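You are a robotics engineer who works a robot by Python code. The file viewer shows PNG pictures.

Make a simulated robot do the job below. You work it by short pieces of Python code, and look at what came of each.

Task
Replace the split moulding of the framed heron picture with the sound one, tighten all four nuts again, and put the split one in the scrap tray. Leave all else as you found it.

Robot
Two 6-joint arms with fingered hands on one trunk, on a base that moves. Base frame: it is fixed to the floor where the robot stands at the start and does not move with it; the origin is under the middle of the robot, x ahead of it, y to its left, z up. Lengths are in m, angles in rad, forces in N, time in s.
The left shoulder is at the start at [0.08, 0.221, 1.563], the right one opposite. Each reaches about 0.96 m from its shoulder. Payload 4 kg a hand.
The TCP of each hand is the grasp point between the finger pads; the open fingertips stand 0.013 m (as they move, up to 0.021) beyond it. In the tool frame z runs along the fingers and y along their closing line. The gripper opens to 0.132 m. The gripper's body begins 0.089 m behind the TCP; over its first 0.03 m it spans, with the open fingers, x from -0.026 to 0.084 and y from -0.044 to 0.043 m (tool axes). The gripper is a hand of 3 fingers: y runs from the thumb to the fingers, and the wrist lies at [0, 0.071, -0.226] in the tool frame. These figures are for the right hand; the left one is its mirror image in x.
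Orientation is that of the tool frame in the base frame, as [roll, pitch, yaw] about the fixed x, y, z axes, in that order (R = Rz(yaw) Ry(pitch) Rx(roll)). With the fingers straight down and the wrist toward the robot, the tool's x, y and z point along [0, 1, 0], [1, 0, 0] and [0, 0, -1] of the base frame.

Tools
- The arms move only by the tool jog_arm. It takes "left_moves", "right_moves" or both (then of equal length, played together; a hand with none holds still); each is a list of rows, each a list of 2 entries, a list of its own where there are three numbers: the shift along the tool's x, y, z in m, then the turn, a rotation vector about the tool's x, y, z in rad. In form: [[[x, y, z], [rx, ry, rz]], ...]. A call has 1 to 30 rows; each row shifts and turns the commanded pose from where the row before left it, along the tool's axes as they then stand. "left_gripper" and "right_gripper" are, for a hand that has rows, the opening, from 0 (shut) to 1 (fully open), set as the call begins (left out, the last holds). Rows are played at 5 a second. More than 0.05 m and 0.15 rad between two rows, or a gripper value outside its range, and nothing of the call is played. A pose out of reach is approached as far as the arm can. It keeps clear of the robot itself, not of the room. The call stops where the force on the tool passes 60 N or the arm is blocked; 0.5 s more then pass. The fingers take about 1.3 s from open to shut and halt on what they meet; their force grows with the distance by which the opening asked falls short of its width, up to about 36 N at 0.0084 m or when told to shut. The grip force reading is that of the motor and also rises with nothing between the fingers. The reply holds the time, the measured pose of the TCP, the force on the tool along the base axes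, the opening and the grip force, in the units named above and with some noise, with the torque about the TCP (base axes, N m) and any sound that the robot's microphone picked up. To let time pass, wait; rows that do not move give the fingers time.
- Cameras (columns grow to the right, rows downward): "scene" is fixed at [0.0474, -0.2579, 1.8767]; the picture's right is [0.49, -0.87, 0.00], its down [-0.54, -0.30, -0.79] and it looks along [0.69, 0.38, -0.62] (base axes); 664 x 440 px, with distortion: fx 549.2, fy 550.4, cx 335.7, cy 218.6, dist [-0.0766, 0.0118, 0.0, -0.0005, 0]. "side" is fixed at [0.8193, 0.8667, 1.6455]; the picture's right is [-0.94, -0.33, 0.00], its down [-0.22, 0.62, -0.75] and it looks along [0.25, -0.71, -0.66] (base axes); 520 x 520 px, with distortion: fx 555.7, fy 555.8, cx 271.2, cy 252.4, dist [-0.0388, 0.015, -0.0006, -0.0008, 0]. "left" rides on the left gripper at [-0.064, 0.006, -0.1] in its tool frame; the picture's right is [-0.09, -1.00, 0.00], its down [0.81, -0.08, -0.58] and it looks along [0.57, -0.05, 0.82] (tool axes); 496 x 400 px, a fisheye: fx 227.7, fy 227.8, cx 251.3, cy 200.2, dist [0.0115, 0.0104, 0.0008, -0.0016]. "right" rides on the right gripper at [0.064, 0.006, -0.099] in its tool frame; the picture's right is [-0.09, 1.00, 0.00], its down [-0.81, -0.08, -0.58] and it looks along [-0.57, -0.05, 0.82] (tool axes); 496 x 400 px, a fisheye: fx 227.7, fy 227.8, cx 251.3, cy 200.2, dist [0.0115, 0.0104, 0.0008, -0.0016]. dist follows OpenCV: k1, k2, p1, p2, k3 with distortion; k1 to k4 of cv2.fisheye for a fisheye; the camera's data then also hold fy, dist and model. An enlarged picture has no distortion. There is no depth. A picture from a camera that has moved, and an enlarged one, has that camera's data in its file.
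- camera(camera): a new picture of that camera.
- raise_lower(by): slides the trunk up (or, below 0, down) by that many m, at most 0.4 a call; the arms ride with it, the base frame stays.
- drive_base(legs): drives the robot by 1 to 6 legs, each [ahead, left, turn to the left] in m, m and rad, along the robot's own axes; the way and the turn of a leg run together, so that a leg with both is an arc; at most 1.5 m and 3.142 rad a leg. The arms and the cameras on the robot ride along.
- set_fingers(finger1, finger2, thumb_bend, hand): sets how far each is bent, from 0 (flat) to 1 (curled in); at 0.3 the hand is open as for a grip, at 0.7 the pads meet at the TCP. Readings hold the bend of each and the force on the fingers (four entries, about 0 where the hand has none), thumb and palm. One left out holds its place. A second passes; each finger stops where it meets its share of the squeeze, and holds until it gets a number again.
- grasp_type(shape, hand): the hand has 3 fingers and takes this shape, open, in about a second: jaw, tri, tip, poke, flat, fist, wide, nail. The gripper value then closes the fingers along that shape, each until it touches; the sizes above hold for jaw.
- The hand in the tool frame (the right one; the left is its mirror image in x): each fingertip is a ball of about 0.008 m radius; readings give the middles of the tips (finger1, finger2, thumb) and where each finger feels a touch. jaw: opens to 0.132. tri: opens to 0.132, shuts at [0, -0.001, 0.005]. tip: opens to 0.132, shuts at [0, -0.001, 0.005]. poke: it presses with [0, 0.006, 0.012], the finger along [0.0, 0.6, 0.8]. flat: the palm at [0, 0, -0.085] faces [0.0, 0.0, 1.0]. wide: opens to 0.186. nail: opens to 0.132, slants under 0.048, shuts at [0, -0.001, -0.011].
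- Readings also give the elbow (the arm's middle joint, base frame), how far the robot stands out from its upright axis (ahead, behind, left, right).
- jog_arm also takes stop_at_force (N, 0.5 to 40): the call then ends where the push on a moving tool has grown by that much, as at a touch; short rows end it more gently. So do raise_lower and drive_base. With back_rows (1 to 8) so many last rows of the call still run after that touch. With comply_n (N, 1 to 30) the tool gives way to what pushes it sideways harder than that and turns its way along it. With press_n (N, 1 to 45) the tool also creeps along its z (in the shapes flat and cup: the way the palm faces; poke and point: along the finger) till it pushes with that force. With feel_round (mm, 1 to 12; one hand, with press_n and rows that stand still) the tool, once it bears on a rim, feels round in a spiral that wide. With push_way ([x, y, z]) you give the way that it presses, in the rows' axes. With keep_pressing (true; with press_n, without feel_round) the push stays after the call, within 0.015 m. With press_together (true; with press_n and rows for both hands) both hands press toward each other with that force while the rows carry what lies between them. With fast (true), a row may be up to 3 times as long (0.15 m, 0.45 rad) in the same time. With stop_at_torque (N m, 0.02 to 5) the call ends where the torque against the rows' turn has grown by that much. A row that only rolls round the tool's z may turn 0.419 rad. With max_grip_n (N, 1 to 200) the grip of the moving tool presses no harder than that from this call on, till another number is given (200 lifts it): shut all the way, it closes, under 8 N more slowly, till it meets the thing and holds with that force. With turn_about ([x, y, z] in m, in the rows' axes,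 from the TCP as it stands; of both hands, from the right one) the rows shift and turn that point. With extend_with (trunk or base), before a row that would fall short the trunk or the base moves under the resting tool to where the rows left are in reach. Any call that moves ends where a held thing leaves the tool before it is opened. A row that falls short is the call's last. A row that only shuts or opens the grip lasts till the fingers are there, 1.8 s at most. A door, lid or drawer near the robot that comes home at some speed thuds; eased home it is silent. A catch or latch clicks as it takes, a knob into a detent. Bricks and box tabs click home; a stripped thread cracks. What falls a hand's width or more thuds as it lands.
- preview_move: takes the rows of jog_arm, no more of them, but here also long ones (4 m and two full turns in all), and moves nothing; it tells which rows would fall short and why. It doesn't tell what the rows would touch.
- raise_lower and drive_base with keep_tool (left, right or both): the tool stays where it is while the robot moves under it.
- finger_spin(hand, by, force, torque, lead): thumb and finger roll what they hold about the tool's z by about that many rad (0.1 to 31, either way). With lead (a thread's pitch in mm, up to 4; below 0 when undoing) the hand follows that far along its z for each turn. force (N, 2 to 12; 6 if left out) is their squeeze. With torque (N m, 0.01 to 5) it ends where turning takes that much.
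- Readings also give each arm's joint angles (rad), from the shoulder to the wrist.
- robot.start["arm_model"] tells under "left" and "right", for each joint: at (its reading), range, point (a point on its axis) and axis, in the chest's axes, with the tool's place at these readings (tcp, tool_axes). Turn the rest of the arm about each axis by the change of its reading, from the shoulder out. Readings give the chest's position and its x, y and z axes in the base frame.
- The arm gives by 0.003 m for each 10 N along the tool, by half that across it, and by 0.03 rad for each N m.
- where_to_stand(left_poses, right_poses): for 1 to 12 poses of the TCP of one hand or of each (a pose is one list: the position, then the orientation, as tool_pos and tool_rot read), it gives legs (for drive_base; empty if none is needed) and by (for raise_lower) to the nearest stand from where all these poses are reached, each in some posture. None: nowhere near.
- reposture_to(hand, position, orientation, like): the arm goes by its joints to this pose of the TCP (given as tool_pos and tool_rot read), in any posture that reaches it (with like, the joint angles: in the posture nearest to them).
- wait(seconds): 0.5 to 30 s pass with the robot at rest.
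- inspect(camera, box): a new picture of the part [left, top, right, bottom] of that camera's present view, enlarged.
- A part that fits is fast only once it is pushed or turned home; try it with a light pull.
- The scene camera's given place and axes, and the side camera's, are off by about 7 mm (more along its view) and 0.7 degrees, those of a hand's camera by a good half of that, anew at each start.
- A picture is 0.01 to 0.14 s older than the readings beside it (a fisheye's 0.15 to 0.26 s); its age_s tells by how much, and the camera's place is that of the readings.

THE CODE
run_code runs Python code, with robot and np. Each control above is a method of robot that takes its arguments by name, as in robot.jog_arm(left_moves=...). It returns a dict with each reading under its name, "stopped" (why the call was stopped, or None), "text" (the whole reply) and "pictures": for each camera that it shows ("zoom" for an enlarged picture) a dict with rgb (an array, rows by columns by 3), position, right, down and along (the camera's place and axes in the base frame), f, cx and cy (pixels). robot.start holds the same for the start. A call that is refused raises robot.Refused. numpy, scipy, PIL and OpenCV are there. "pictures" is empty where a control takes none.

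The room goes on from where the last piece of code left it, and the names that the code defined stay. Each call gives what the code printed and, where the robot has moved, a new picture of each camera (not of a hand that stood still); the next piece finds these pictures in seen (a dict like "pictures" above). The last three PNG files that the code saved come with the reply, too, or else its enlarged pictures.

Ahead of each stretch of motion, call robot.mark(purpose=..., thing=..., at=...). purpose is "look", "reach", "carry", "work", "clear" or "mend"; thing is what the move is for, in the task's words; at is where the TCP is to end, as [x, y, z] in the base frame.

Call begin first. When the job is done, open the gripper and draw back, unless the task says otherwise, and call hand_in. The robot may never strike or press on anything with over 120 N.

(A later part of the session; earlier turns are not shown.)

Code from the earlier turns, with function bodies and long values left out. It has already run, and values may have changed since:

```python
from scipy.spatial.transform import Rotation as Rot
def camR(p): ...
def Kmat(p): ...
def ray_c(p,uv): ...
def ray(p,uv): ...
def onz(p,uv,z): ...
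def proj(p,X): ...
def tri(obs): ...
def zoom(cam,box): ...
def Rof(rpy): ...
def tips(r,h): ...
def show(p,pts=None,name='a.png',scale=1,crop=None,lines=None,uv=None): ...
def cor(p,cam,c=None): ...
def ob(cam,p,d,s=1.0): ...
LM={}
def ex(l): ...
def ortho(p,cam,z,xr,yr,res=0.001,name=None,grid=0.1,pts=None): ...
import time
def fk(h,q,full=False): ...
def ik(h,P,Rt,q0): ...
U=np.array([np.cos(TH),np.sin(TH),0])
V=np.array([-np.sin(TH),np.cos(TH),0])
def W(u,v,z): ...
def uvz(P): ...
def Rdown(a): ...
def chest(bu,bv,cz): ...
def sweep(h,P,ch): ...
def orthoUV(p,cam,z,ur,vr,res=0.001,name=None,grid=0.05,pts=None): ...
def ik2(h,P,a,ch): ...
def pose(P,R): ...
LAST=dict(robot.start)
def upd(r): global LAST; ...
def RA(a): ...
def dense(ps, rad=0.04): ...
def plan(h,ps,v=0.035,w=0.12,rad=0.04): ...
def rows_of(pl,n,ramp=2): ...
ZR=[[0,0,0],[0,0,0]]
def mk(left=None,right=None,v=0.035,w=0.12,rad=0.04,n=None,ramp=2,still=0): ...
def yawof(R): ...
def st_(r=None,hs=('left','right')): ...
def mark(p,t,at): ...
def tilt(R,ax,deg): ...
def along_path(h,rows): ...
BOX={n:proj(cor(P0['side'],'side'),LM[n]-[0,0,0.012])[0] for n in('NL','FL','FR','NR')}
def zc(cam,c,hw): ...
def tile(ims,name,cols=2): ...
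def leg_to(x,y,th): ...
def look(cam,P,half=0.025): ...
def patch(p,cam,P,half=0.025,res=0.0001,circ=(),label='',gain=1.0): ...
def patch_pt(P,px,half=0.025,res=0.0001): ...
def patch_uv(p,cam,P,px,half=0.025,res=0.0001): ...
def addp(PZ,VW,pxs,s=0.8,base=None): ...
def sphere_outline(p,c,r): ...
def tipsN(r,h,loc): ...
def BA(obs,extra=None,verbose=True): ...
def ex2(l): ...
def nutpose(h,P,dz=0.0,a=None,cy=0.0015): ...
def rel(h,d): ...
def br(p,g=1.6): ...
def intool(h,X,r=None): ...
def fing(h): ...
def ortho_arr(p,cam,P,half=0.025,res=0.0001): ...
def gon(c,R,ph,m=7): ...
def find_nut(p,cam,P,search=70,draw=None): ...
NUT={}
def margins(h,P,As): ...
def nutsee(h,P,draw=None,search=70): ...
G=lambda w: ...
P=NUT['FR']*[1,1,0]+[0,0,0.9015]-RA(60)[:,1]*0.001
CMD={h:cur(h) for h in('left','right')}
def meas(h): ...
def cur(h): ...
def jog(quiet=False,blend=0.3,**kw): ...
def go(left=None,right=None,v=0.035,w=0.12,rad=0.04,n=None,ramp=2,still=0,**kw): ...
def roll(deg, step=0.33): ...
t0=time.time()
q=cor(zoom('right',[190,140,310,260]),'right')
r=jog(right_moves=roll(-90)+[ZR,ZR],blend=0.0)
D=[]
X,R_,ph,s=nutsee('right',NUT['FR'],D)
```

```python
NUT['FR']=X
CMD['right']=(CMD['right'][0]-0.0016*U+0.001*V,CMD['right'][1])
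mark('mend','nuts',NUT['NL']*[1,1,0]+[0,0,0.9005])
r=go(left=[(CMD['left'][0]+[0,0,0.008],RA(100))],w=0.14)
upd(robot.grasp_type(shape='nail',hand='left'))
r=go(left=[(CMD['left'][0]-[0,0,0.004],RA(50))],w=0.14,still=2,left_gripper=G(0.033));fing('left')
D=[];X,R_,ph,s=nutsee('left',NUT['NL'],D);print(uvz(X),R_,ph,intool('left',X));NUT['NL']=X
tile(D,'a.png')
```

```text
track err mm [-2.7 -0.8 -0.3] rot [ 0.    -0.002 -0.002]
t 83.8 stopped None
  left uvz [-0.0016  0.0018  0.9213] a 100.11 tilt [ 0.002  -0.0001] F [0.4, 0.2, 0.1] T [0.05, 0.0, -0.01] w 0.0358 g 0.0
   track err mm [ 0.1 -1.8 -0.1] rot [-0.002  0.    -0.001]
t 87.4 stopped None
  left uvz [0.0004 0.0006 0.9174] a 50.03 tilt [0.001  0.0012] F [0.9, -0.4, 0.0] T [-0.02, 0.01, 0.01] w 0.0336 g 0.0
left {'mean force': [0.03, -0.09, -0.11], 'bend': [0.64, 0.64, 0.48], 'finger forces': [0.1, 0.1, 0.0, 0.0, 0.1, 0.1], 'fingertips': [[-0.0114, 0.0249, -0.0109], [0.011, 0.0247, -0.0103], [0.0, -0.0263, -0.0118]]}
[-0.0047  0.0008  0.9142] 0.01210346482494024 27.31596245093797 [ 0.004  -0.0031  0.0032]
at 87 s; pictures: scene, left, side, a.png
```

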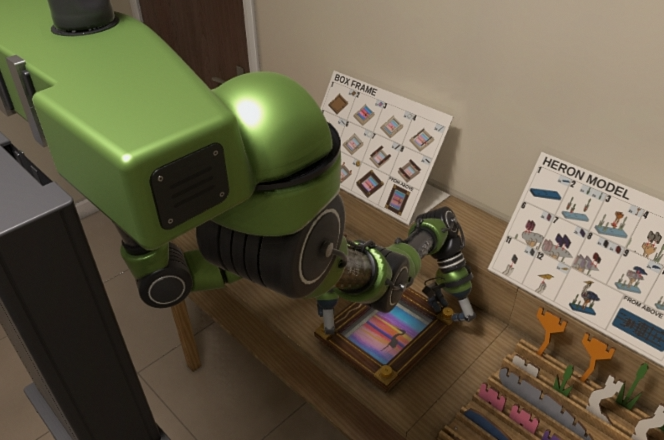

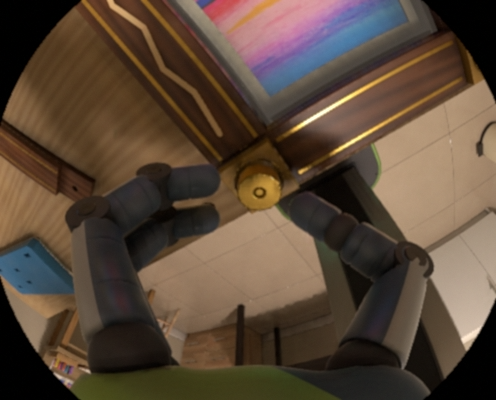

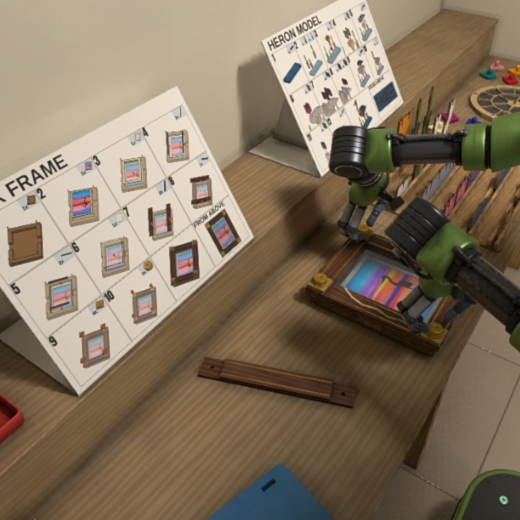

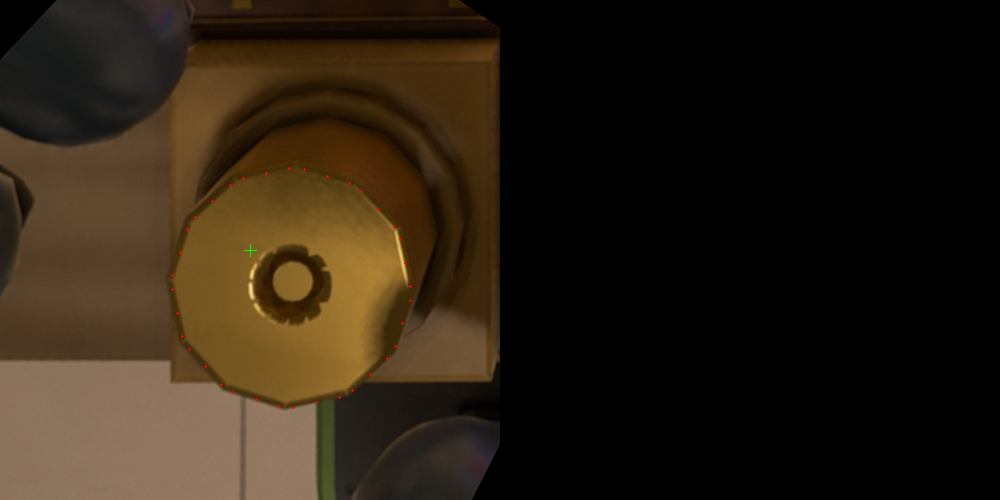

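```python
RNG={'left':(46,139),'right':(74,174)}
ON={'left':'NL','right':'FR'}
def gripP(h,n,z,a): return NUT[n]*[1,1,0]+[0,0,z]
mark('reach','nuts',gripP('left','NL',0.9005,46))
r=go(left=[(gripP('left','NL',0.912,46),RA(47)),(gripP('left','NL',0.9005,46),RA(46))],right=[(CMD['right'][0]*[1,1,0]+[0,0,0.9008],RA(74))],v=0.008,still=1,left_gripper=G(0.031),right_gripper=G(0.031))
TURN={'NL':-3.,'FR':130.,'FL':0.,'NR':0.}
LOG=[]
def check(h,D=None,tag=''):
    n=ON[h];X,R_,ph,s=nutsee(h,NUT[n],D,50)
    t=intool(h,X);LOG.append((h,n,TURN[n],X.copy(),R_,ph,s,meas(h)))
    print('  %s %s turn %.0f uvz'%(h,n,TURN[n]),uvz(X),'R %.2f ph %.1f s %.2f'%(R_*1e3,ph,s),'tool',np.round(t*1e3,1),tag)
    return X,R_,ph,s
def padrows(d):
    n=max(len(v) for v in d.values());return {h+'_moves':v+[ZR]*(n-len(v)) for h,v in d.items()}
def brief(r,hs):
    s=''
    for h in hs:
        e=meas(h)[0]-CMD[h][0]
        s+=' | %s e %s F %s Tz %.2f w %.4f f %s'%(h[0],np.round([e@U*1e3,e@V*1e3,e[2]*1e3],1),np.round(r.get(h+'_mean force',r[h+'_ft_force']),1),r[h+'_ft_torque'][2],r[h+'_width'],np.array(r[h+'_finger forces'])[[0,1,4]])
    extra=[l for l in r['text'].split('\n') if not l.startswith(('left','right','chest','trunk','stands','robot','clock'))]
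    print('t %.1f'%r['clock'],r['stopped'] or '',s,extra or '')
def turn_call(hs,deg,w):
    kw=padrows({h:[ZR]+roll(deg[h]) for h in hs});kw.update({h+'_gripper':G(w[h] if isinstance(w,dict) else w) for h in hs})
    r=jog(quiet=True,blend=0,**kw);brief(r,hs)
    for h in hs: TURN[ON[h]]+=deg[h]
    return r
def back_call(hs,deg,shift=None,w=0.031):
    d={}
    for h in hs:
        rows=[ZR]+roll(deg[h],0.38);R=CMD[h][1]@Rot.from_rotvec([0,0,-np.radians(deg[h])]).as_matrix()
        if shift and np.any(shift.get(h,0)): rows+=[[list(map(float,R.T@shift[h])),[0,0,0]]]
        d[h]=rows
    kw=padrows(d);kw={k:v+[ZR] for k,v in kw.items()};kw.update({h+'_gripper':G(w) for h in hs})
    return jog(quiet=True,blend=0,**kw)
hs=['left','right'];D=[];t0=time.time()
for h in hs: check(h)
mark('work','nuts',CMD['right'][0])
for k in range(3):
    dg={h:RNG[h][1]-RNG[h][0] for h in hs}
    r=turn_call(hs,dg,0.0175)
    if r['stopped'] or max(np.linalg.norm(meas(h)[0]-CMD[h][0]) for h in hs)>0.007: break
    r=back_call(hs,{h:-dg[h] for h in hs});brief(r,hs)
    for h in hs: check(h,D)
print(time.time()-t0)
if D: tile(D,'a.png',2)
```

```text
track err mm [0.5 1.3 0.9] rot [0.002 0.002 0.001]
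   track err mm [ 2.3 -1.6  0.2] rot [-0.001 -0.003 -0.003]
t 88.7 stopped None
  left uvz [-0.0042  0.002   0.9014] a 45.96 tilt [-0.0025  0.0002] F [0.0, -0.2, 0.7] T [-0.03, 0.0, 0.01] w 0.0306 g 0.0
  right uvz [ 0.2289 -0.1773  0.901 ] a 74.15 tilt [ 0.003  -0.0002] F [-0.1, -0.2, 0.1] T [-0.02, -0.01, 0.0] w 0.031 g 0.1
  left NL turn -3 uvz [-0.0023  0.0003  0.9142] R 12.26 ph 27.5 s 0.37 tool [ -2.5   0.  -12.8] 
  right FR turn 130 uvz [ 0.2295 -0.1748  0.9144] R 12.63 ph 10.4 s 0.45 tool [  0.1   2.6 -13.4] 
t 91.5   | l e [-0.5 -0.1  1.4] F [ 1.8 -0.6  0.2] Tz 0.05 w 0.0190 f [0.9 2.  5.7] | r e [0.7 1.9 1.7] F [-0.6  3.4  0.9] Tz -0.04 w 0.0182 f [1.3 4.2 2. ] 
t 94.4   | l e [-2.   0.5  0.8] F [ 0.  -0.8 -0.5] Tz 0.01 w 0.0307 f [0. 0. 0.] | r e [-1.3 -0.9  1.4] F [-0.9 -0.8  0.6] Tz 0.00 w 0.0310 f [0.1 0.  0.1] 
  left NL turn 90 uvz [-0.0068  0.0018  0.9142] R 12.63 ph 27.9 s 0.36 tool [  0.2  -0.1 -12.6] 
  right FR turn 230 uvz [ 0.2269 -0.1742  0.9144] R 12.72 ph 12.3 s 0.44 tool [ -0.2   3.  -12.1] 
t 97.5   | l e [-1.8  0.1  2.1] F [ 0.7 -1.   1.2] Tz -0.03 w 0.0185 f [2.  2.2 5. ] | r e [1.2 0.9 0.8] F [ 1.4  3.  -0.2] Tz 0.02 w 0.0186 f [0.  2.4 1.3] 
t 100.5   | l e [-1.9  0.1  1.2] F [ 0.7  0.2 -0.1] Tz 0.01 w 0.0316 f [0.1 0.  0. ] | r e [ 2.6 -0.4  0.5] F [ 0.7  0.2 -0.6] Tz -0.03 w 0.0307 f [0. 0. 0.] 
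  left NL turn 183 uvz [-0.0063  0.0019  0.9142] R 12.59 ph 27.6 s 0.36 tool [  0.4   0.6 -12.2] 
  right FR turn 330 uvz [ 0.2278 -0.1729  0.9144] R 12.57 ph 16.7 s 0.44 tool [  3.   3. -13.] 
t 103.5   | l e [-0.4  0.5  1.9] F [5.6 5.1 1.5] Tz -0.10 w 0.0173 f [6.7 2.7 3.8] | r e [1.4 1.  1.7] F [0.  1.3 1.4] Tz -0.01 w 0.0181 f [0.1 2.5 1.2] 
t 106.8   | l e [-2.7 -1.4  1.2] F [ 0.2 -0.4 -0.6] Tz 0.00 w 0.0308 f [0.  0.1 0. ] | r e [1.1 0.3 0.7] F [-0.7 -0.9 -0.6] Tz 0.01 w 0.0310 f [0.1 0.1 0. ] 
  left NL turn 276 uvz [-0.0066  0.0004  0.9142] R 12.58 ph 28.3 s 0.37 tool [ -0.1   0.9 -12.2] 
  right FR turn 430 uvz [ 0.2264 -0.1737  0.9144] R 12.54 ph 14.8 s 0.44 tool [  2.4   1.6 -12.8] 
57.01522088050842
at 107 s; pictures: scene, right, left, side, a.png
```

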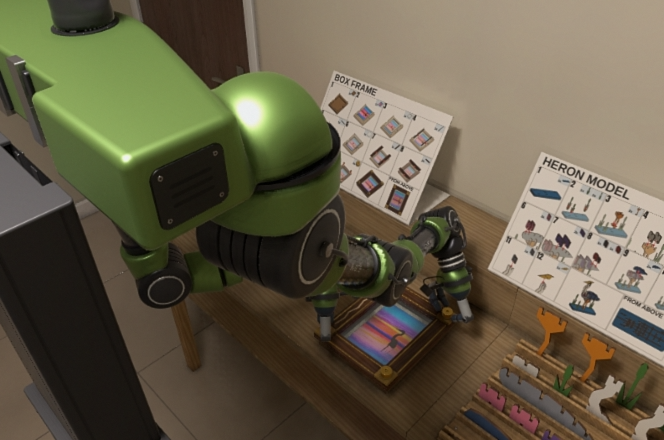

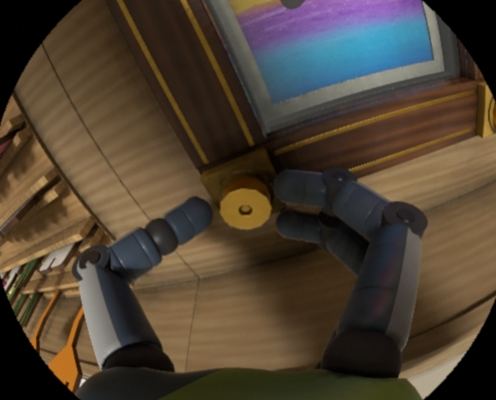

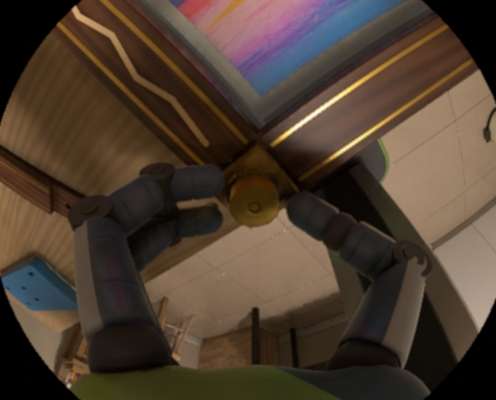

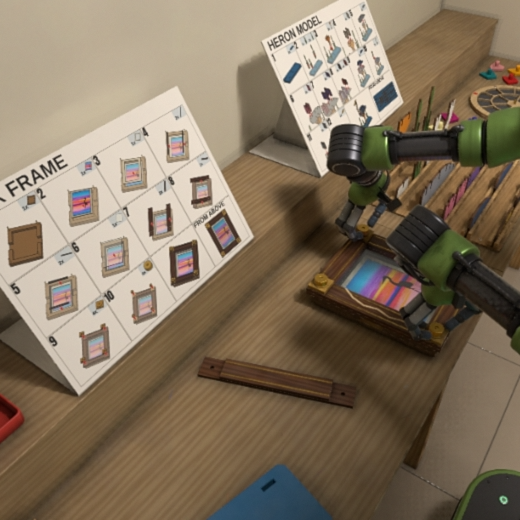

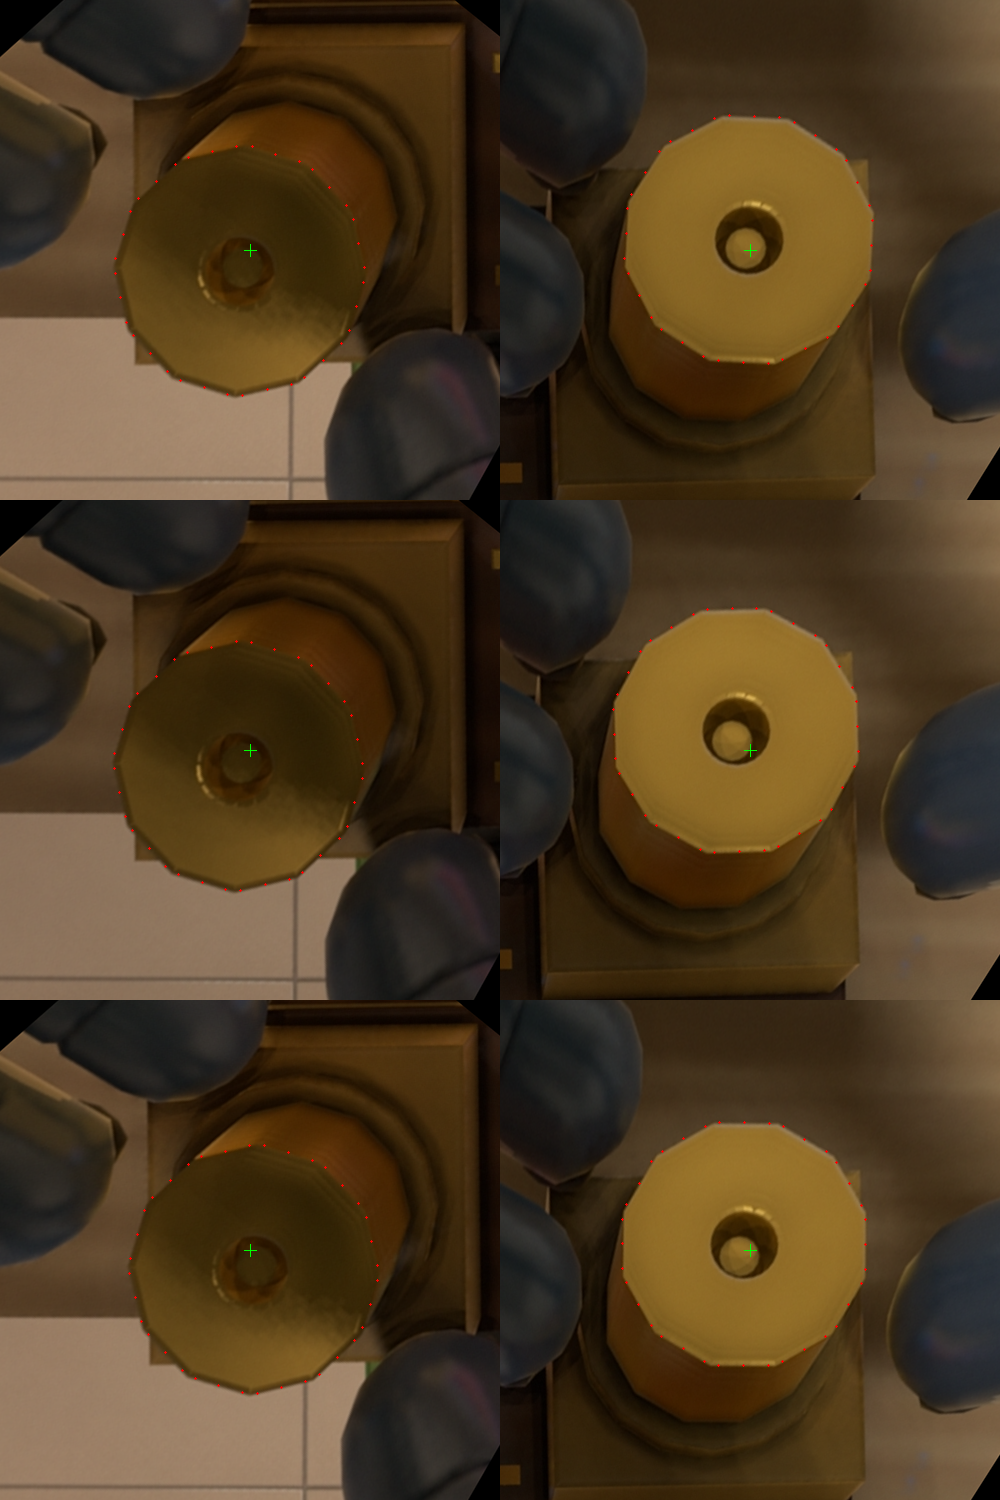

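```python
PITCH=0.0011;ZT=0.9143
def rise(n): return PITCH*TURN[n]/360
def check(h,D=None,tag=''):
    n=ON[h];P=NUT[n]*[1,1,0]+[0,0,ZT+rise(n)];X,R_,ph,s=nutsee(h,P,D,50)
    t=intool(h,X);LOG.append((h,n,TURN[n],X.copy(),R_,ph,s,meas(h)))
    print('     %s turn %.0f uvz'%(n,TURN[n]),uvz(X),'R %.2f ph %.1f s %.2f'%(R_*1e3,ph,s),'tool',np.round(t*1e3,1),tag)
    if s>0.25 and 0.0116<R_<0.0134: NUT[n]=X
    return X,R_,ph,s
def shift_for(h,gain=0.5,low=0.0015):
    n=ON[h];P,R=CMD[h];e=(NUT[n]-R[:,1]*0.0005-P)*[1,1,0]
    e=e*gain if np.linalg.norm(e)>0.0015 else e*0
    dz=0.9005+max(0,rise(n)-low)-P[2]
    return e+[0,0,dz if abs(dz)>0.0008 else 0]
def undo(hs,N,w=0.0175,show_every=2):
    D=[]
    for k in range(N):
        sh={h:shift_for(h) for h in hs}
        dg={h:RNG[h][1]-RNG[h][0] for h in hs}
        r=turn_call(hs,dg,w)
        if r['stopped'] or max(np.linalg.norm(meas(h)[0]-CMD[h][0]) for h in hs)>0.007: print('ABORT');break
        r=back_call(hs,{h:-dg[h] for h in hs},sh)
        ok=True
        for h in hs:
            X,R_,ph,s=check(h,D if (N-1-k)%show_every==0 else None);ok&=s>0.25 and np.linalg.norm(intool(h,X)[:2])<0.005
        if not ok: print('CHECK');break
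    if D: tile(D[-6:],'a.png',len(hs) if len(hs)>1 else 3)
for h in hs: check(h)
undo(hs,8,show_every=3)
```

```text
NL turn 276 uvz [-0.0061 -0.      0.9151] R 12.44 ph 28.1 s 0.37 tool [ -0.7   1.  -13.1] 
     FR turn 430 uvz [ 0.2256 -0.1733  0.9156] R 12.38 ph 14.6 s 0.44 tool [  3.3   1.7 -14. ] 
t 109.6   | l e [-0.9 -1.5  1.8] F [ 0.7 -1.6  1.3] Tz -0.03 w 0.0188 f [1.3 2.  3.5] | r e [1.5 0.5 1.6] F [2.7 1.6 3.4] Tz -0.05 w 0.0181 f [0.1 3.2 3.4] 
     NL turn 369 uvz [-0.0067 -0.      0.9154] R 12.44 ph 28.4 s 0.37 tool [  0.1  -0.3 -14.1] 
     FR turn 530 uvz [ 0.2258 -0.1737  0.9159] R 12.56 ph 12.8 s 0.45 tool [  1.4   1.3 -16. ] 
t 115.1   | l e [0.7 2.1 1.8] F [4.8 3.3 1.3] Tz -0.07 w 0.0180 f [5.5 2.3 1.7] | r e [0.4 0.5 1. ] F [ 1.   0.  -0.1] Tz -0.04 w 0.0178 f [0.3 2.8 2.8] 
     NL turn 462 uvz [-0.0044 -0.0036  0.9157] R 12.12 ph 29.3 s 0.37 tool [ -3.7  -0.9 -14.9] 
     FR turn 630 uvz [ 0.2269 -0.1731  0.9162] R 12.38 ph 8.8 s 0.45 tool [  0.3   3.  -16.3] 
t 122.3   | l e [0.4 0.6 1.6] F [ 3.2  1.5 -0.9] Tz -0.05 w 0.0183 f [2.  1.7 2.2] | r e [-0.3  0.9  0.3] F [ 2.1 -0.8  0.4] Tz 0.00 w 0.0179 f [0.  1.  2.6] 
     NL turn 555 uvz [-0.0052 -0.0027  0.916 ] R 12.12 ph 0.6 s 0.36 tool [ -1.7   0.7 -13.6] 
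     FR turn 730 uvz [ 0.2253 -0.1716  0.9165] R 12.36 ph 7.3 s 0.45 tool [  3.3   2.9 -15.9] 
t 128.1   | l e [-0.3  0.1  0.5] F [2.2 4.8 0.1] Tz -0.03 w 0.0169 f [2.3 2.2 0.5] | r e [1.8 1.  0.2] F [1.6 1.  1.8] Tz -0.05 w 0.0181 f [0.2 2.5 2.3] 
     NL turn 648 uvz [-0.0086 -0.0022  0.9163] R 12.24 ph 0.6 s 0.36 tool [  1.3  -1.4 -15.6] 
     FR turn 830 uvz [ 0.2245 -0.1712  0.9168] R 12.33 ph 9.4 s 0.46 tool [  2.5   1.5 -15.8] 
t 134.2   | l e [-0.1  0.3  1.1] F [2.5 3.1 1.1] Tz -0.06 w 0.0175 f [3.  2.7 1. ] | r e [ 1.4 -0.3 -0.2] F [ 0.6 -3.8  0.6] Tz -0.03 w 0.0181 f [1.5 0.6 3.7] 
     NL turn 741 uvz [-0.0059 -0.005   0.9166] R 12.04 ph 0.7 s 0.37 tool [ -2.7   1.2 -16.3] 
     FR turn 930 uvz [ 0.2258 -0.1714  0.9171] R 12.42 ph 11.0 s 0.47 tool [  0.8   1.4 -15.7] 
t 140.4   | l e [0.5 1.3 0.4] F [3.2 4.4 0.7] Tz -0.08 w 0.0182 f [4.1 2.7 1. ] | r e [0.5 0.6 0.8] F [ 2.2 -2.5  0.3] Tz -0.04 w 0.0187 f [1.5 2.1 4.6] 
     NL turn 834 uvz [-0.0068 -0.0043  0.9168] R 12.07 ph 1.7 s 0.37 tool [ -0.4  -0.5 -14.4] 
     FR turn 1030 uvz [ 0.2251 -0.1719  0.9174] R 12.46 ph 16.2 s 0.45 tool [  0.2  -0.  -15.4] 
t 146.9   | l e [-0.4  1.2 -0.2] F [0.8 5.  0.7] Tz -0.05 w 0.0183 f [2.3 2.9 0.5] | r e [ 1.  -0.2  1.2] F [ 2.8 -3.1  0. ] Tz -0.02 w 0.0179 f [0.3 0.3 3.8] 
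     NL turn 927 uvz [-0.0095 -0.0055  0.9171] R 11.99 ph 1.1 s 0.36 tool [ -0.4  -1.5 -15.4] 
     FR turn 1130 uvz [ 0.224  -0.1697  0.9178] R 12.43 ph 16.0 s 0.45 tool [  2.1   3.4 -16.3] 
t 152.8   | l e [-1.9  1.6 -0.6] F [1.1 5.  1.9] Tz -0.07 w 0.0180 f [2.9 3.3 0.5] | r e [0.5 0.1 1.5] F [ 2.4 -3.2  0.4] Tz 0.02 w 0.0182 f [0.4 1.1 5.3] 
     NL turn 1020 uvz [-0.0093 -0.0057  0.9174] R 11.96 ph 2.3 s 0.37 tool [ -0.4  -0.2 -14. ] 
     FR turn 1230 uvz [ 0.2246 -0.1708  0.9181] R 12.35 ph 16.5 s 0.48 tool [  1.3  -0.2 -17.1]
at 156 s; pictures: scene, right, left, side, a.png
```

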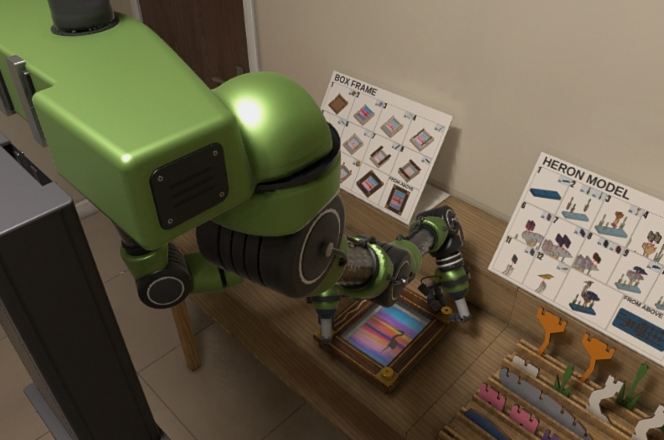

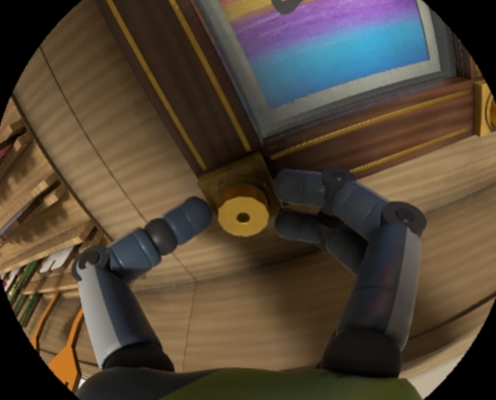

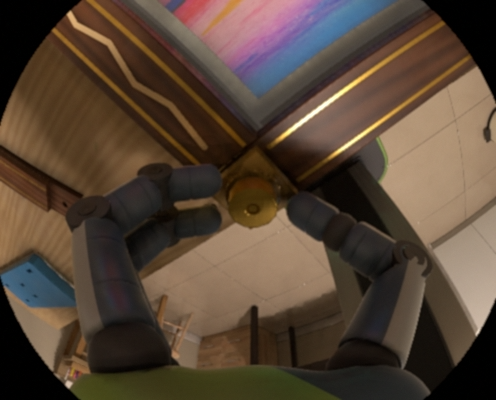

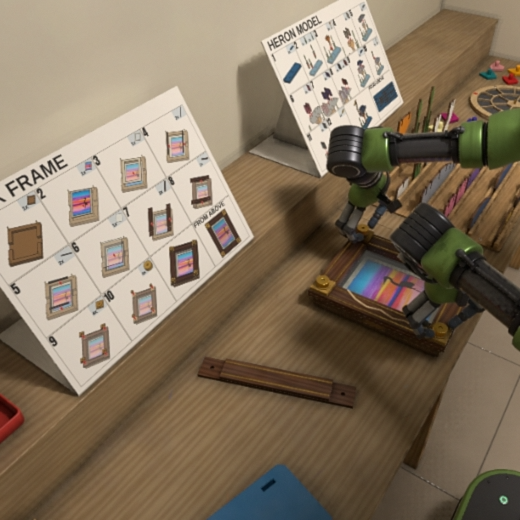

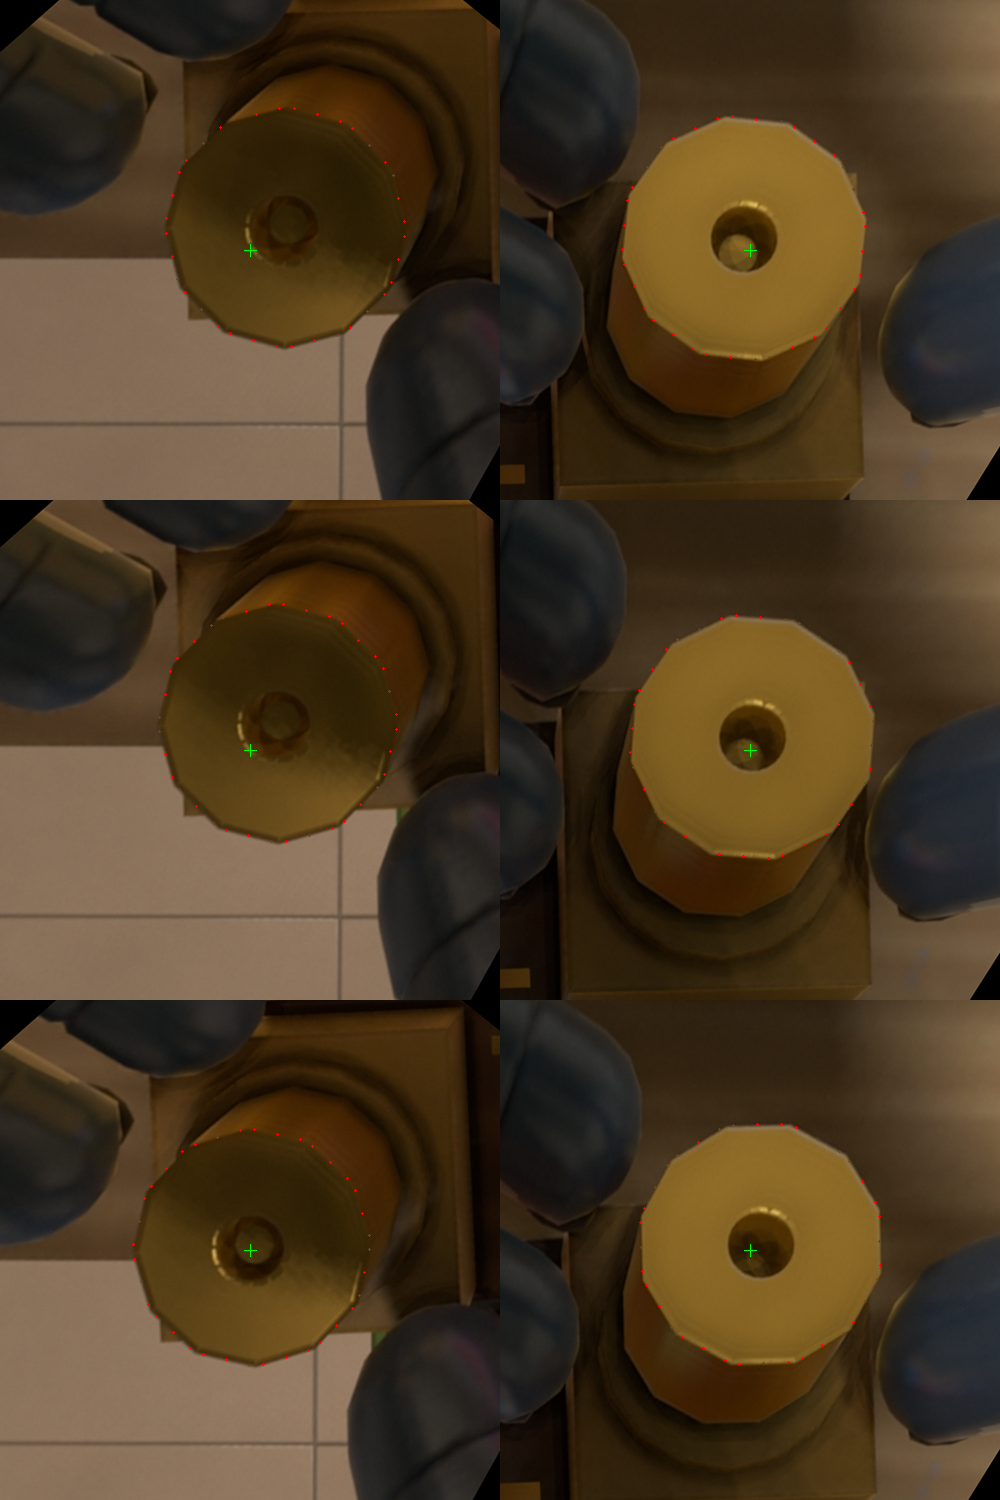

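```python
TURN['NL']=0.
HOME={n:LM[n]*[1,1,0] for n in('NL','FL','FR','NR')}
check('left');check('right')
P=NUT['NL']*[1,1,0]+[0,0,0.9003]
mark('mend','nuts',P)
r=go(left=[(P,RA(46))],n=1,still=1)
mark('work','nuts',P)
kw=padrows({'left':[ZR,ZR]+roll(75,0.2),'right':[ZR,ZR]+roll(100)})
r=jog(quiet=True,blend=0,**kw,left_gripper=G(0.013),right_gripper=G(0.0175));brief(r,hs);fing('left');TURN['FR']+=100
r=back_call(hs,{'left':-75,'right':-100})
D=[];check('left',D);check('right',D);tile(D,'a.png')
```

```text
NL turn 0 uvz [-0.0112 -0.0041  0.9143] R 12.41 ph 2.5 s 0.37 tool [  2.1  -0.5 -10.9] 
     FR turn 1230 uvz [ 0.2246 -0.1708  0.9181] R 12.35 ph 16.4 s 0.47 tool [  1.3  -0.2 -17.1] 
   track err mm [-2.   0.7 -0.1] rot [-0.003  0.003  0.002]
t 156.6 stopped None
  left uvz [-0.0132 -0.0034  0.9002] a 45.91 tilt [-0.0004  0.0039] F [-0.7, -0.5, 0.9] T [-0.03, 0.0, -0.01] w 0.0321 g 0.0
t 160.0   | l e [0.8 0.4 2.2] F [2.9 1.7 0.6] Tz -0.12 w 0.0165 f [4.8 6.7 5.3] | r e [0.1 0.9 0.3] F [ 2.4  0.3 -1.3] Tz -0.05 w 0.0189 f [0.2 3.7 5.3] 
left {'bend': [0.73, 0.69, 0.51], 'finger forces': [4.8, 6.7, 0.0, 0.0, 5.3, 0.0], 'fingertips': [[-0.0115, 0.0116, -0.012], [0.012, 0.019, -0.0102], [0.0005, -0.0161, -0.0132]], 'touch': [[-0.0069, 0.0062, -0.0057], [0.009, 0.0141, -0.0106], [0.0013, -0.0088, -0.0121]]}
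     NL turn 0 uvz [-0.0156 -0.0056  0.9143] R 12.53 ph 3.0 s 0.38 tool [  1.2  -3.6 -12.2] 
     FR turn 1330 uvz [ 0.225  -0.1683  0.9184] R 12.47 ph 16.5 s 0.44 tool [  0.3   3.7 -15.9]
at 163 s; pictures: scene, side, a.png
```

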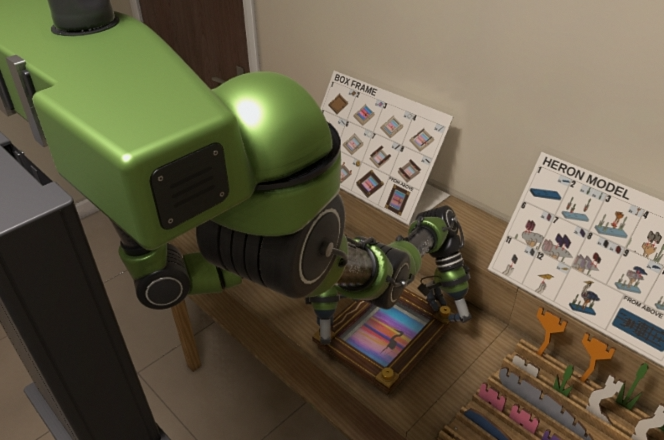

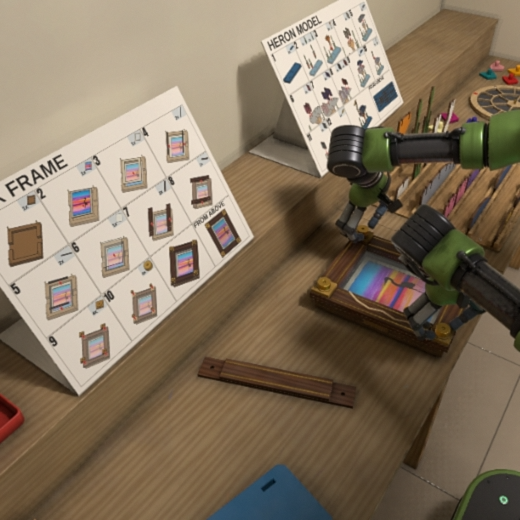

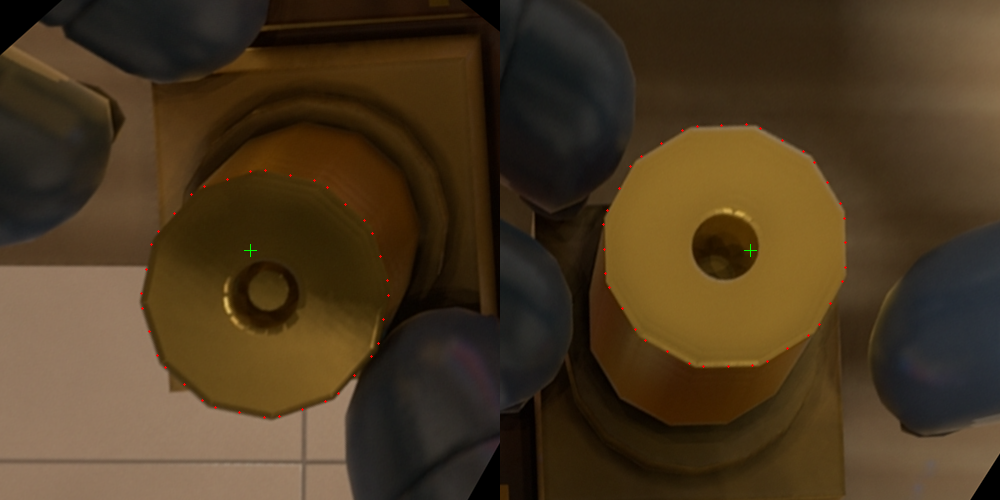

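```python
mark('mend','framed heron picture',HOME['NL']+[0,0,0.9003])
r=jog(quiet=True,blend=0,left_moves=[ZR,ZR],right_moves=[ZR,ZR],left_gripper=G(0.010),right_gripper=G(0.017),max_grip_n=15);brief(r,hs);fing('left')
if abs(r['left_mean force'][2])<6:
    r=go(left=[(HOME['NL']+[0,0,CMD['left'][0][2]],CMD['left'][1])],right=[(HOME['FR']+[0,0,CMD['right'][0][2]],CMD['right'][1])],n=4,still=2,blend=0);fing('left')
    NUT['NL']=HOME['NL']+[0,0,ZT];NUT['FR']=HOME['FR']+[0,0,ZT]
q=cor(zoom('left',[190,140,310,260]),'left');show(br(q,1.5),None,'a.png')
```

```text
t 164.6   | l e [-0.9 -1.   0.9] F [-2.3 -1.8  0.3] Tz 0.06 w 0.0174 f [ 2.6  7.9 13. ] | r e [-0.1 -0.4  0.6] F [ 0.2  0.6 -0.1] Tz -0.02 w 0.0185 f [3.2 2.3 3.9] 
left {'mean force': [-2.28, -1.78, 0.26], 'bend': [0.74, 0.71, 0.48], 'finger forces': [2.6, 7.9, 0.0, 0.0, 13.0, 0.0], 'fingertips': [[-0.0124, 0.0118, -0.0129], [0.0117, 0.0156, -0.0111], [0.0006, -0.0189, -0.0131]], 'touch': [[-0.0058, 0.0068, -0.0089], [0.0066, 0.0107, -0.0053], [0.0039, -0.0133, -0.0116]]}
   track err mm [-1.1 -1.4  1.4] rot [-0.003  0.003  0.001]
   track err mm [-0.3  2.9  0.8] rot [ 0.003  0.002 -0.003]
t 166.3 stopped None
  left uvz [-0.0014 -0.0004  0.9017] a 45.90 tilt [-0.0004  0.0054] F [-3.2, -2.1, 0.3] T [0.09, -0.09, 0.02] w 0.0167 g 14.5
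  right uvz [ 0.2281 -0.177   0.9026] a 74.21 tilt [-0.0017 -0.0022] F [-0.6, 4.8, -0.2] T [-0.01, 0.01, 0.04] w 0.0182 g 5.0
left {'mean force': [-3.75, -1.34, -0.36], 'bend': [0.74, 0.71, 0.48], 'finger forces': [1.5, 8.3, 0.1, 0.0, 12.0, 0.0], 'fingertips': [[-0.0121, 0.0101, -0.0122], [0.0115, 0.0162, -0.0103], [0.0001, -0.0182, -0.0118]], 'touch': [[-0.0056, 0.0068, -0.0117], [0.0073, 0.0102, -0.0068], [0.0025, -0.0138, -0.0118]]}
at 166 s; pictures: scene, right, left, side, a.png
```

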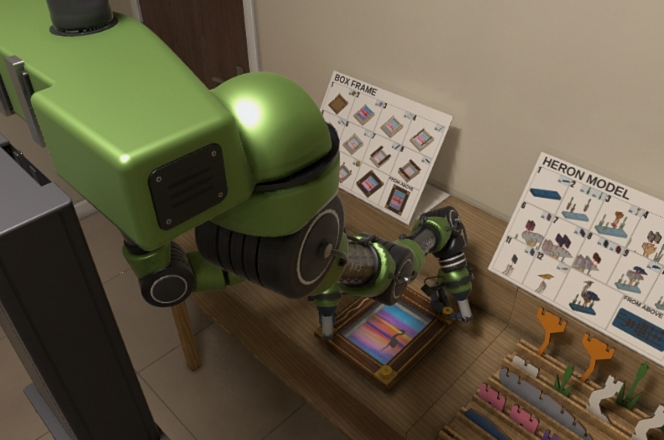

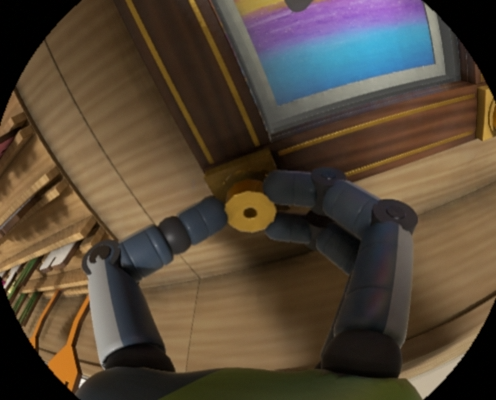

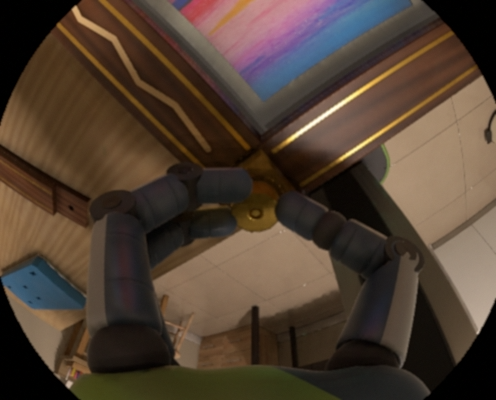

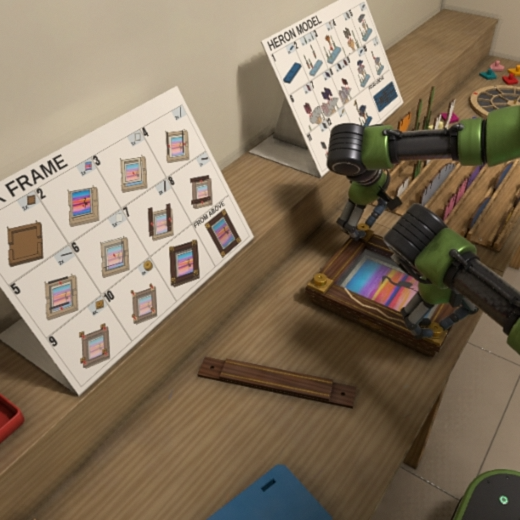

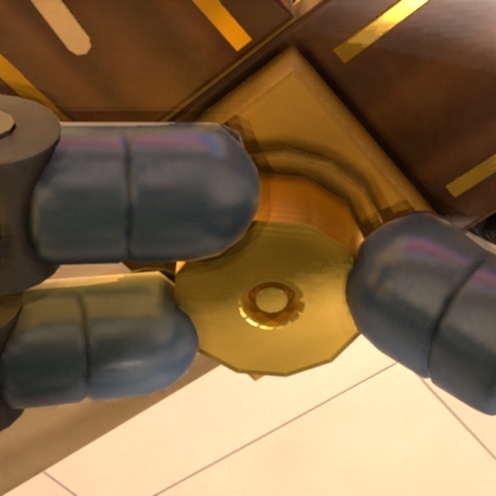

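```python
X=onz(q,(271,301),ZT);c=intool('left',X);print(uvz(X),c)
def about(h,c,deg,step=0.12,dz=0.0):
    n=int(np.ceil(abs(np.radians(deg))/step));d=-np.radians(deg)/n;c=np.array([c[0],c[1],0.]);Rz=Rot.from_rotvec([0,0,d]).as_matrix()
    return [[list(map(float,c-Rz@c+[0,0,-dz/n])),[0,0,float(d)]] for _ in range(n)]
mark('work','nuts',CMD['left'][0])
for dg in(20,25):
    r=jog(quiet=True,blend=0,left_moves=about('left',c,dg)+[ZR]);brief(r,['left']);print(r['left_ft_torque'])
X,R_,ph,s=nutsee('left',NUT['NL'],D:=[],60);print(uvz(X),R_,ph,s,intool('left',X));tile(D,'a.png')
```

```text
[-0.0043  0.001   0.9143] [ 0.0031 -0.0009 -0.0126]
t 167.4   | l e [-0.6 -1.1  1.6] F [-0.6 -4.3 -0.7] Tz -0.19 w 0.0158 f [ 2.6  9.1 12.7] 
[0.11, -0.01, -0.19]
t 168.6   | l e [ 1.2 -1.1  0.2] F [-0.2 -1.7  2.7] Tz -0.13 w 0.0157 f [ 2.9 10.5 12.1] 
[0.04, 0.0, -0.13]
[-0.0031  0.0013  0.9143] 0.011819297911080832 28.637969968266695 0.41134445287613264 [ 0.004  -0.0009 -0.0138]
at 169 s; pictures: scene, left, side, a.png
```

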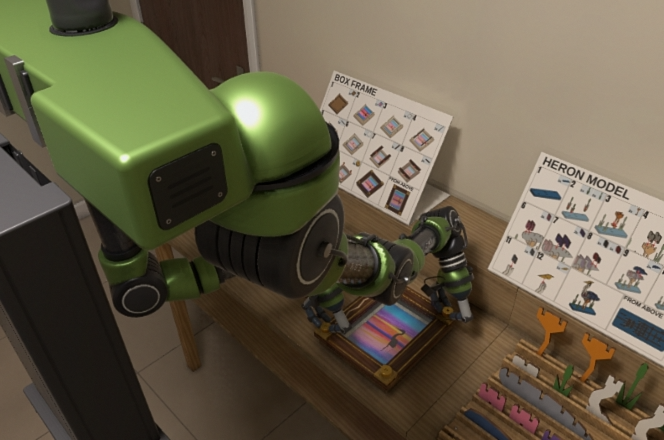

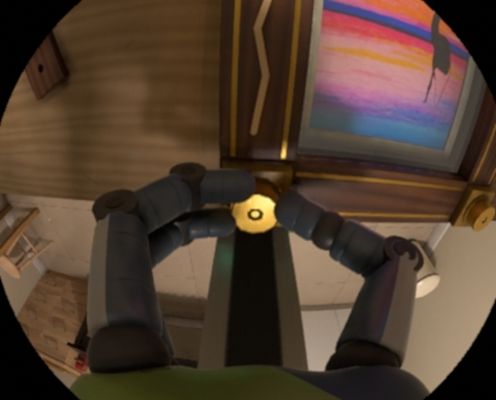

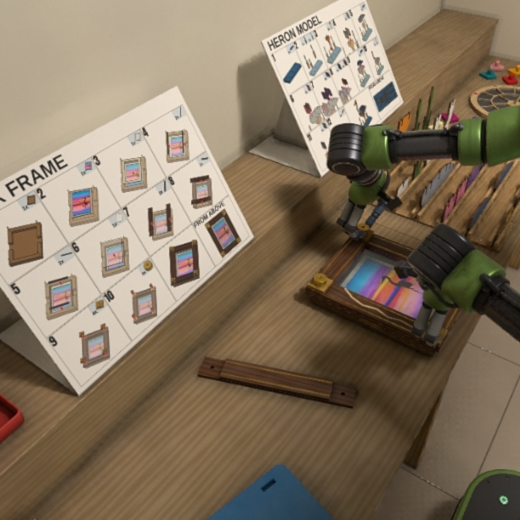

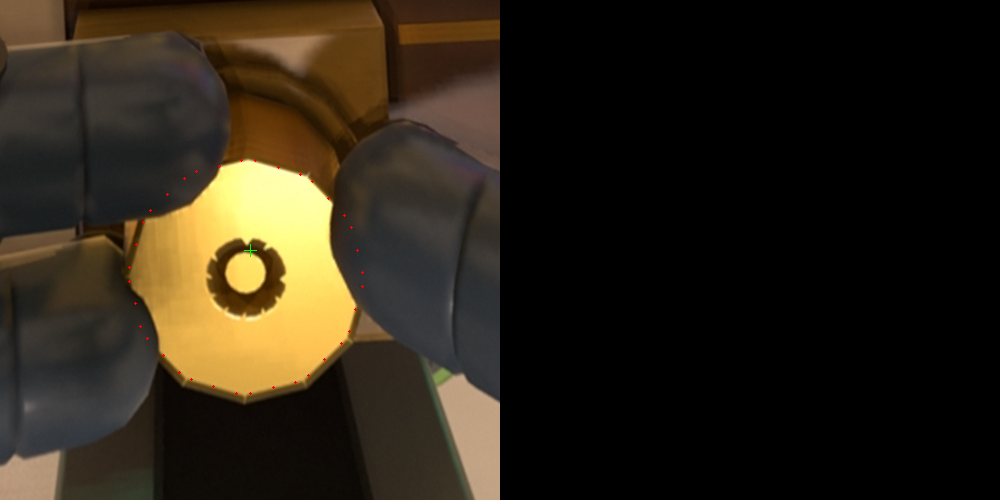

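```python
c=intool('left',X)
r=jog(quiet=True,blend=0,left_moves=about('left',c,15)+[ZR,ZR]);brief(r,['left']);print(r['left_ft_torque']);fing('left')
X,R_,ph,s=nutsee('left',NUT['NL'],D:=[],60);print(uvz(X),R_,ph,s,intool('left',X));tile(D,'a.png')
```

```text
t 169.7   | l e [-0.1  0.4  1. ] F [ 2.4 -0.6  2.2] Tz -0.09 w 0.0157 f [ 3.2 10.3 12.8] 
[0.08, 0.02, -0.09]
left {'mean force': [2.42, -0.63, 2.16], 'bend': [0.74, 0.71, 0.49], 'finger forces': [3.2, 10.3, 0.1, 0.0, 12.8, 0.0], 'fingertips': [[-0.0114, 0.009, -0.0131], [0.0115, 0.0162, -0.0103], [0.0002, -0.0177, -0.0131]], 'touch': [[-0.0063, 0.0056, -0.0125], [0.0096, 0.0109, -0.0082], [0.0005, -0.0115, -0.0128]]}
[-0.0035  0.0041  0.9143] 0.011885134119887472 15.000707973772213 0.3838379697256267 [ 0.003  0.    -0.013]
at 170 s; pictures: scene, left, side, a.png
```

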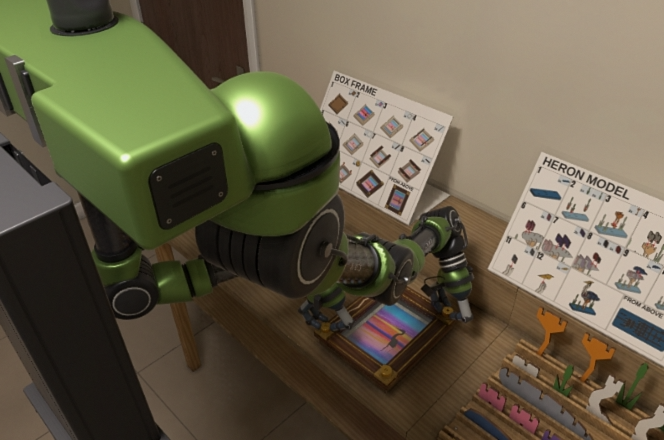

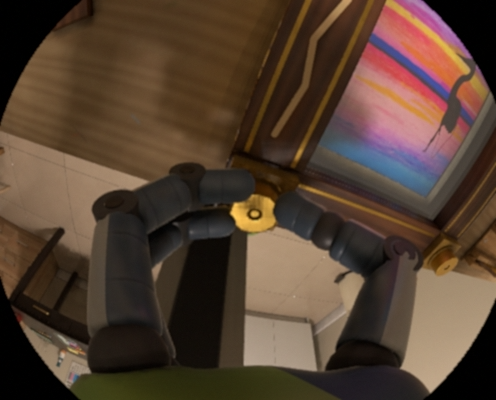

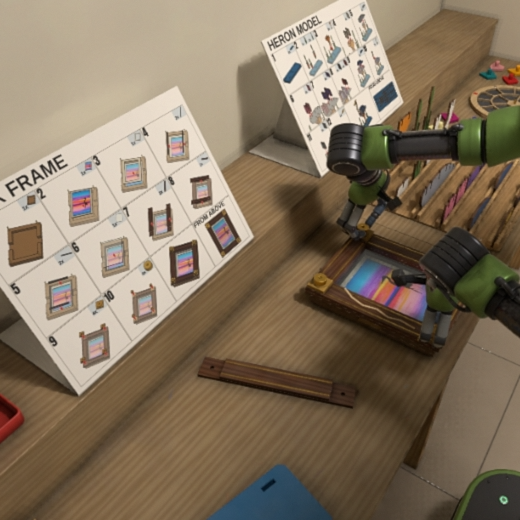

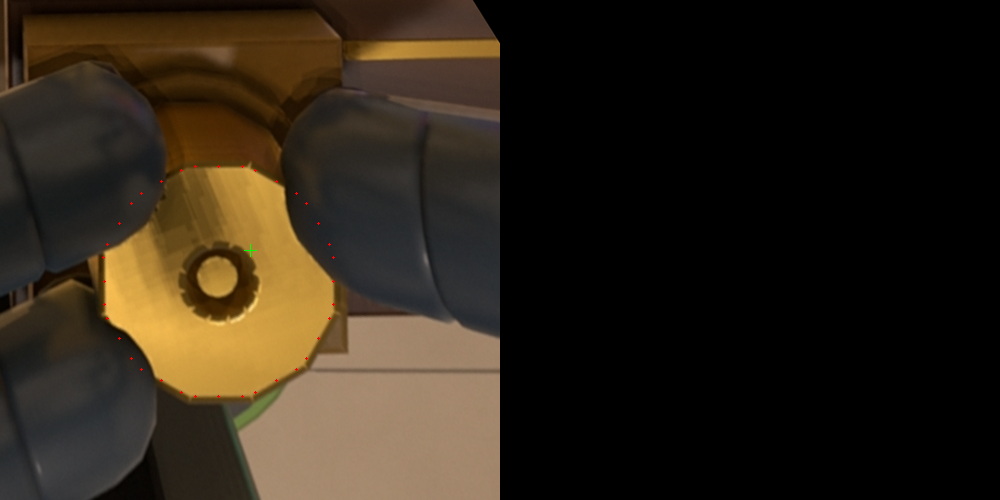

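```python
RNG={'left':(44,141),'right':(71,176)}
def shift_for(h,low=0.0015,Rn=None):
    n=ON[h];P,R=CMD[h];e=(HOME[n]-P)*[1,1,0]
    dz=0.9005+max(0,rise(n)-low)-P[2]
    return (e if np.linalg.norm(e)>0.0005 else e*0)+[0,0,dz if abs(dz)>0.0008 else 0]
a0={h:yawof(CMD[h][1]) for h in hs};print(a0)
dg={h:RNG[h][1]-a0[h] for h in hs};TURN['NL']=45.
r=jog(quiet=True,blend=0,**padrows({h:roll(dg[h]) for h in hs}));brief(r,hs)
for h in hs: TURN[ON[h]]+=dg[h]
r=back_call(hs,{h:RNG[h][0]-RNG[h][1] for h in hs},{h:shift_for(h) for h in hs})
for h in hs: check(h)
undo(hs,6,w=0.017,show_every=2)
```

```text
{'left': np.float64(105.97164501492901), 'right': np.float64(74.04576996548505)}
t 171.7   | l e [-0.8  1.6 -0.1] F [1.7 4.1 2.4] Tz -0.13 w 0.0159 f [ 4.  11.8 10.9] | r e [0.8 1.8 0.5] F [0.4 3.  0. ] Tz -0.03 w 0.0174 f [1.  3.  1.5] 
     NL turn 80 uvz [-0.0019 -0.0003  0.9145] R 12.37 ph 21.3 s 0.36 tool [  0.8  -0.2 -12.9] 
     FR turn 1432 uvz [ 0.2262 -0.1742  0.9187] R 12.35 ph 18.0 s 0.44 tool [  4.    3.6 -15.4] 
t 178.3   | l e [-0.6  0.6  0.4] F [0.9 2.8 0.6] Tz -0.03 w 0.0177 f [0.5 3.3 1.9] | r e [-0.9  2.8  0.9] F [-1.1  5.9  2.2] Tz -0.02 w 0.0186 f [3.  3.6 2.4] 
     NL turn 177 uvz [-0.0005 -0.0013  0.9148] R 12.20 ph 25.4 s 0.36 tool [ -1.1  -1.  -15. ] 
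     FR turn 1537 uvz [ 0.2249 -0.1755  0.919 ] R 12.23 ph 25.8 s 0.44 tool [  6.5   2.7 -17.5] 
CHECK
at 182 s; pictures: scene, right, left, side, 308_zoom.png, 312_zoom.png, 314_zoom.png
```

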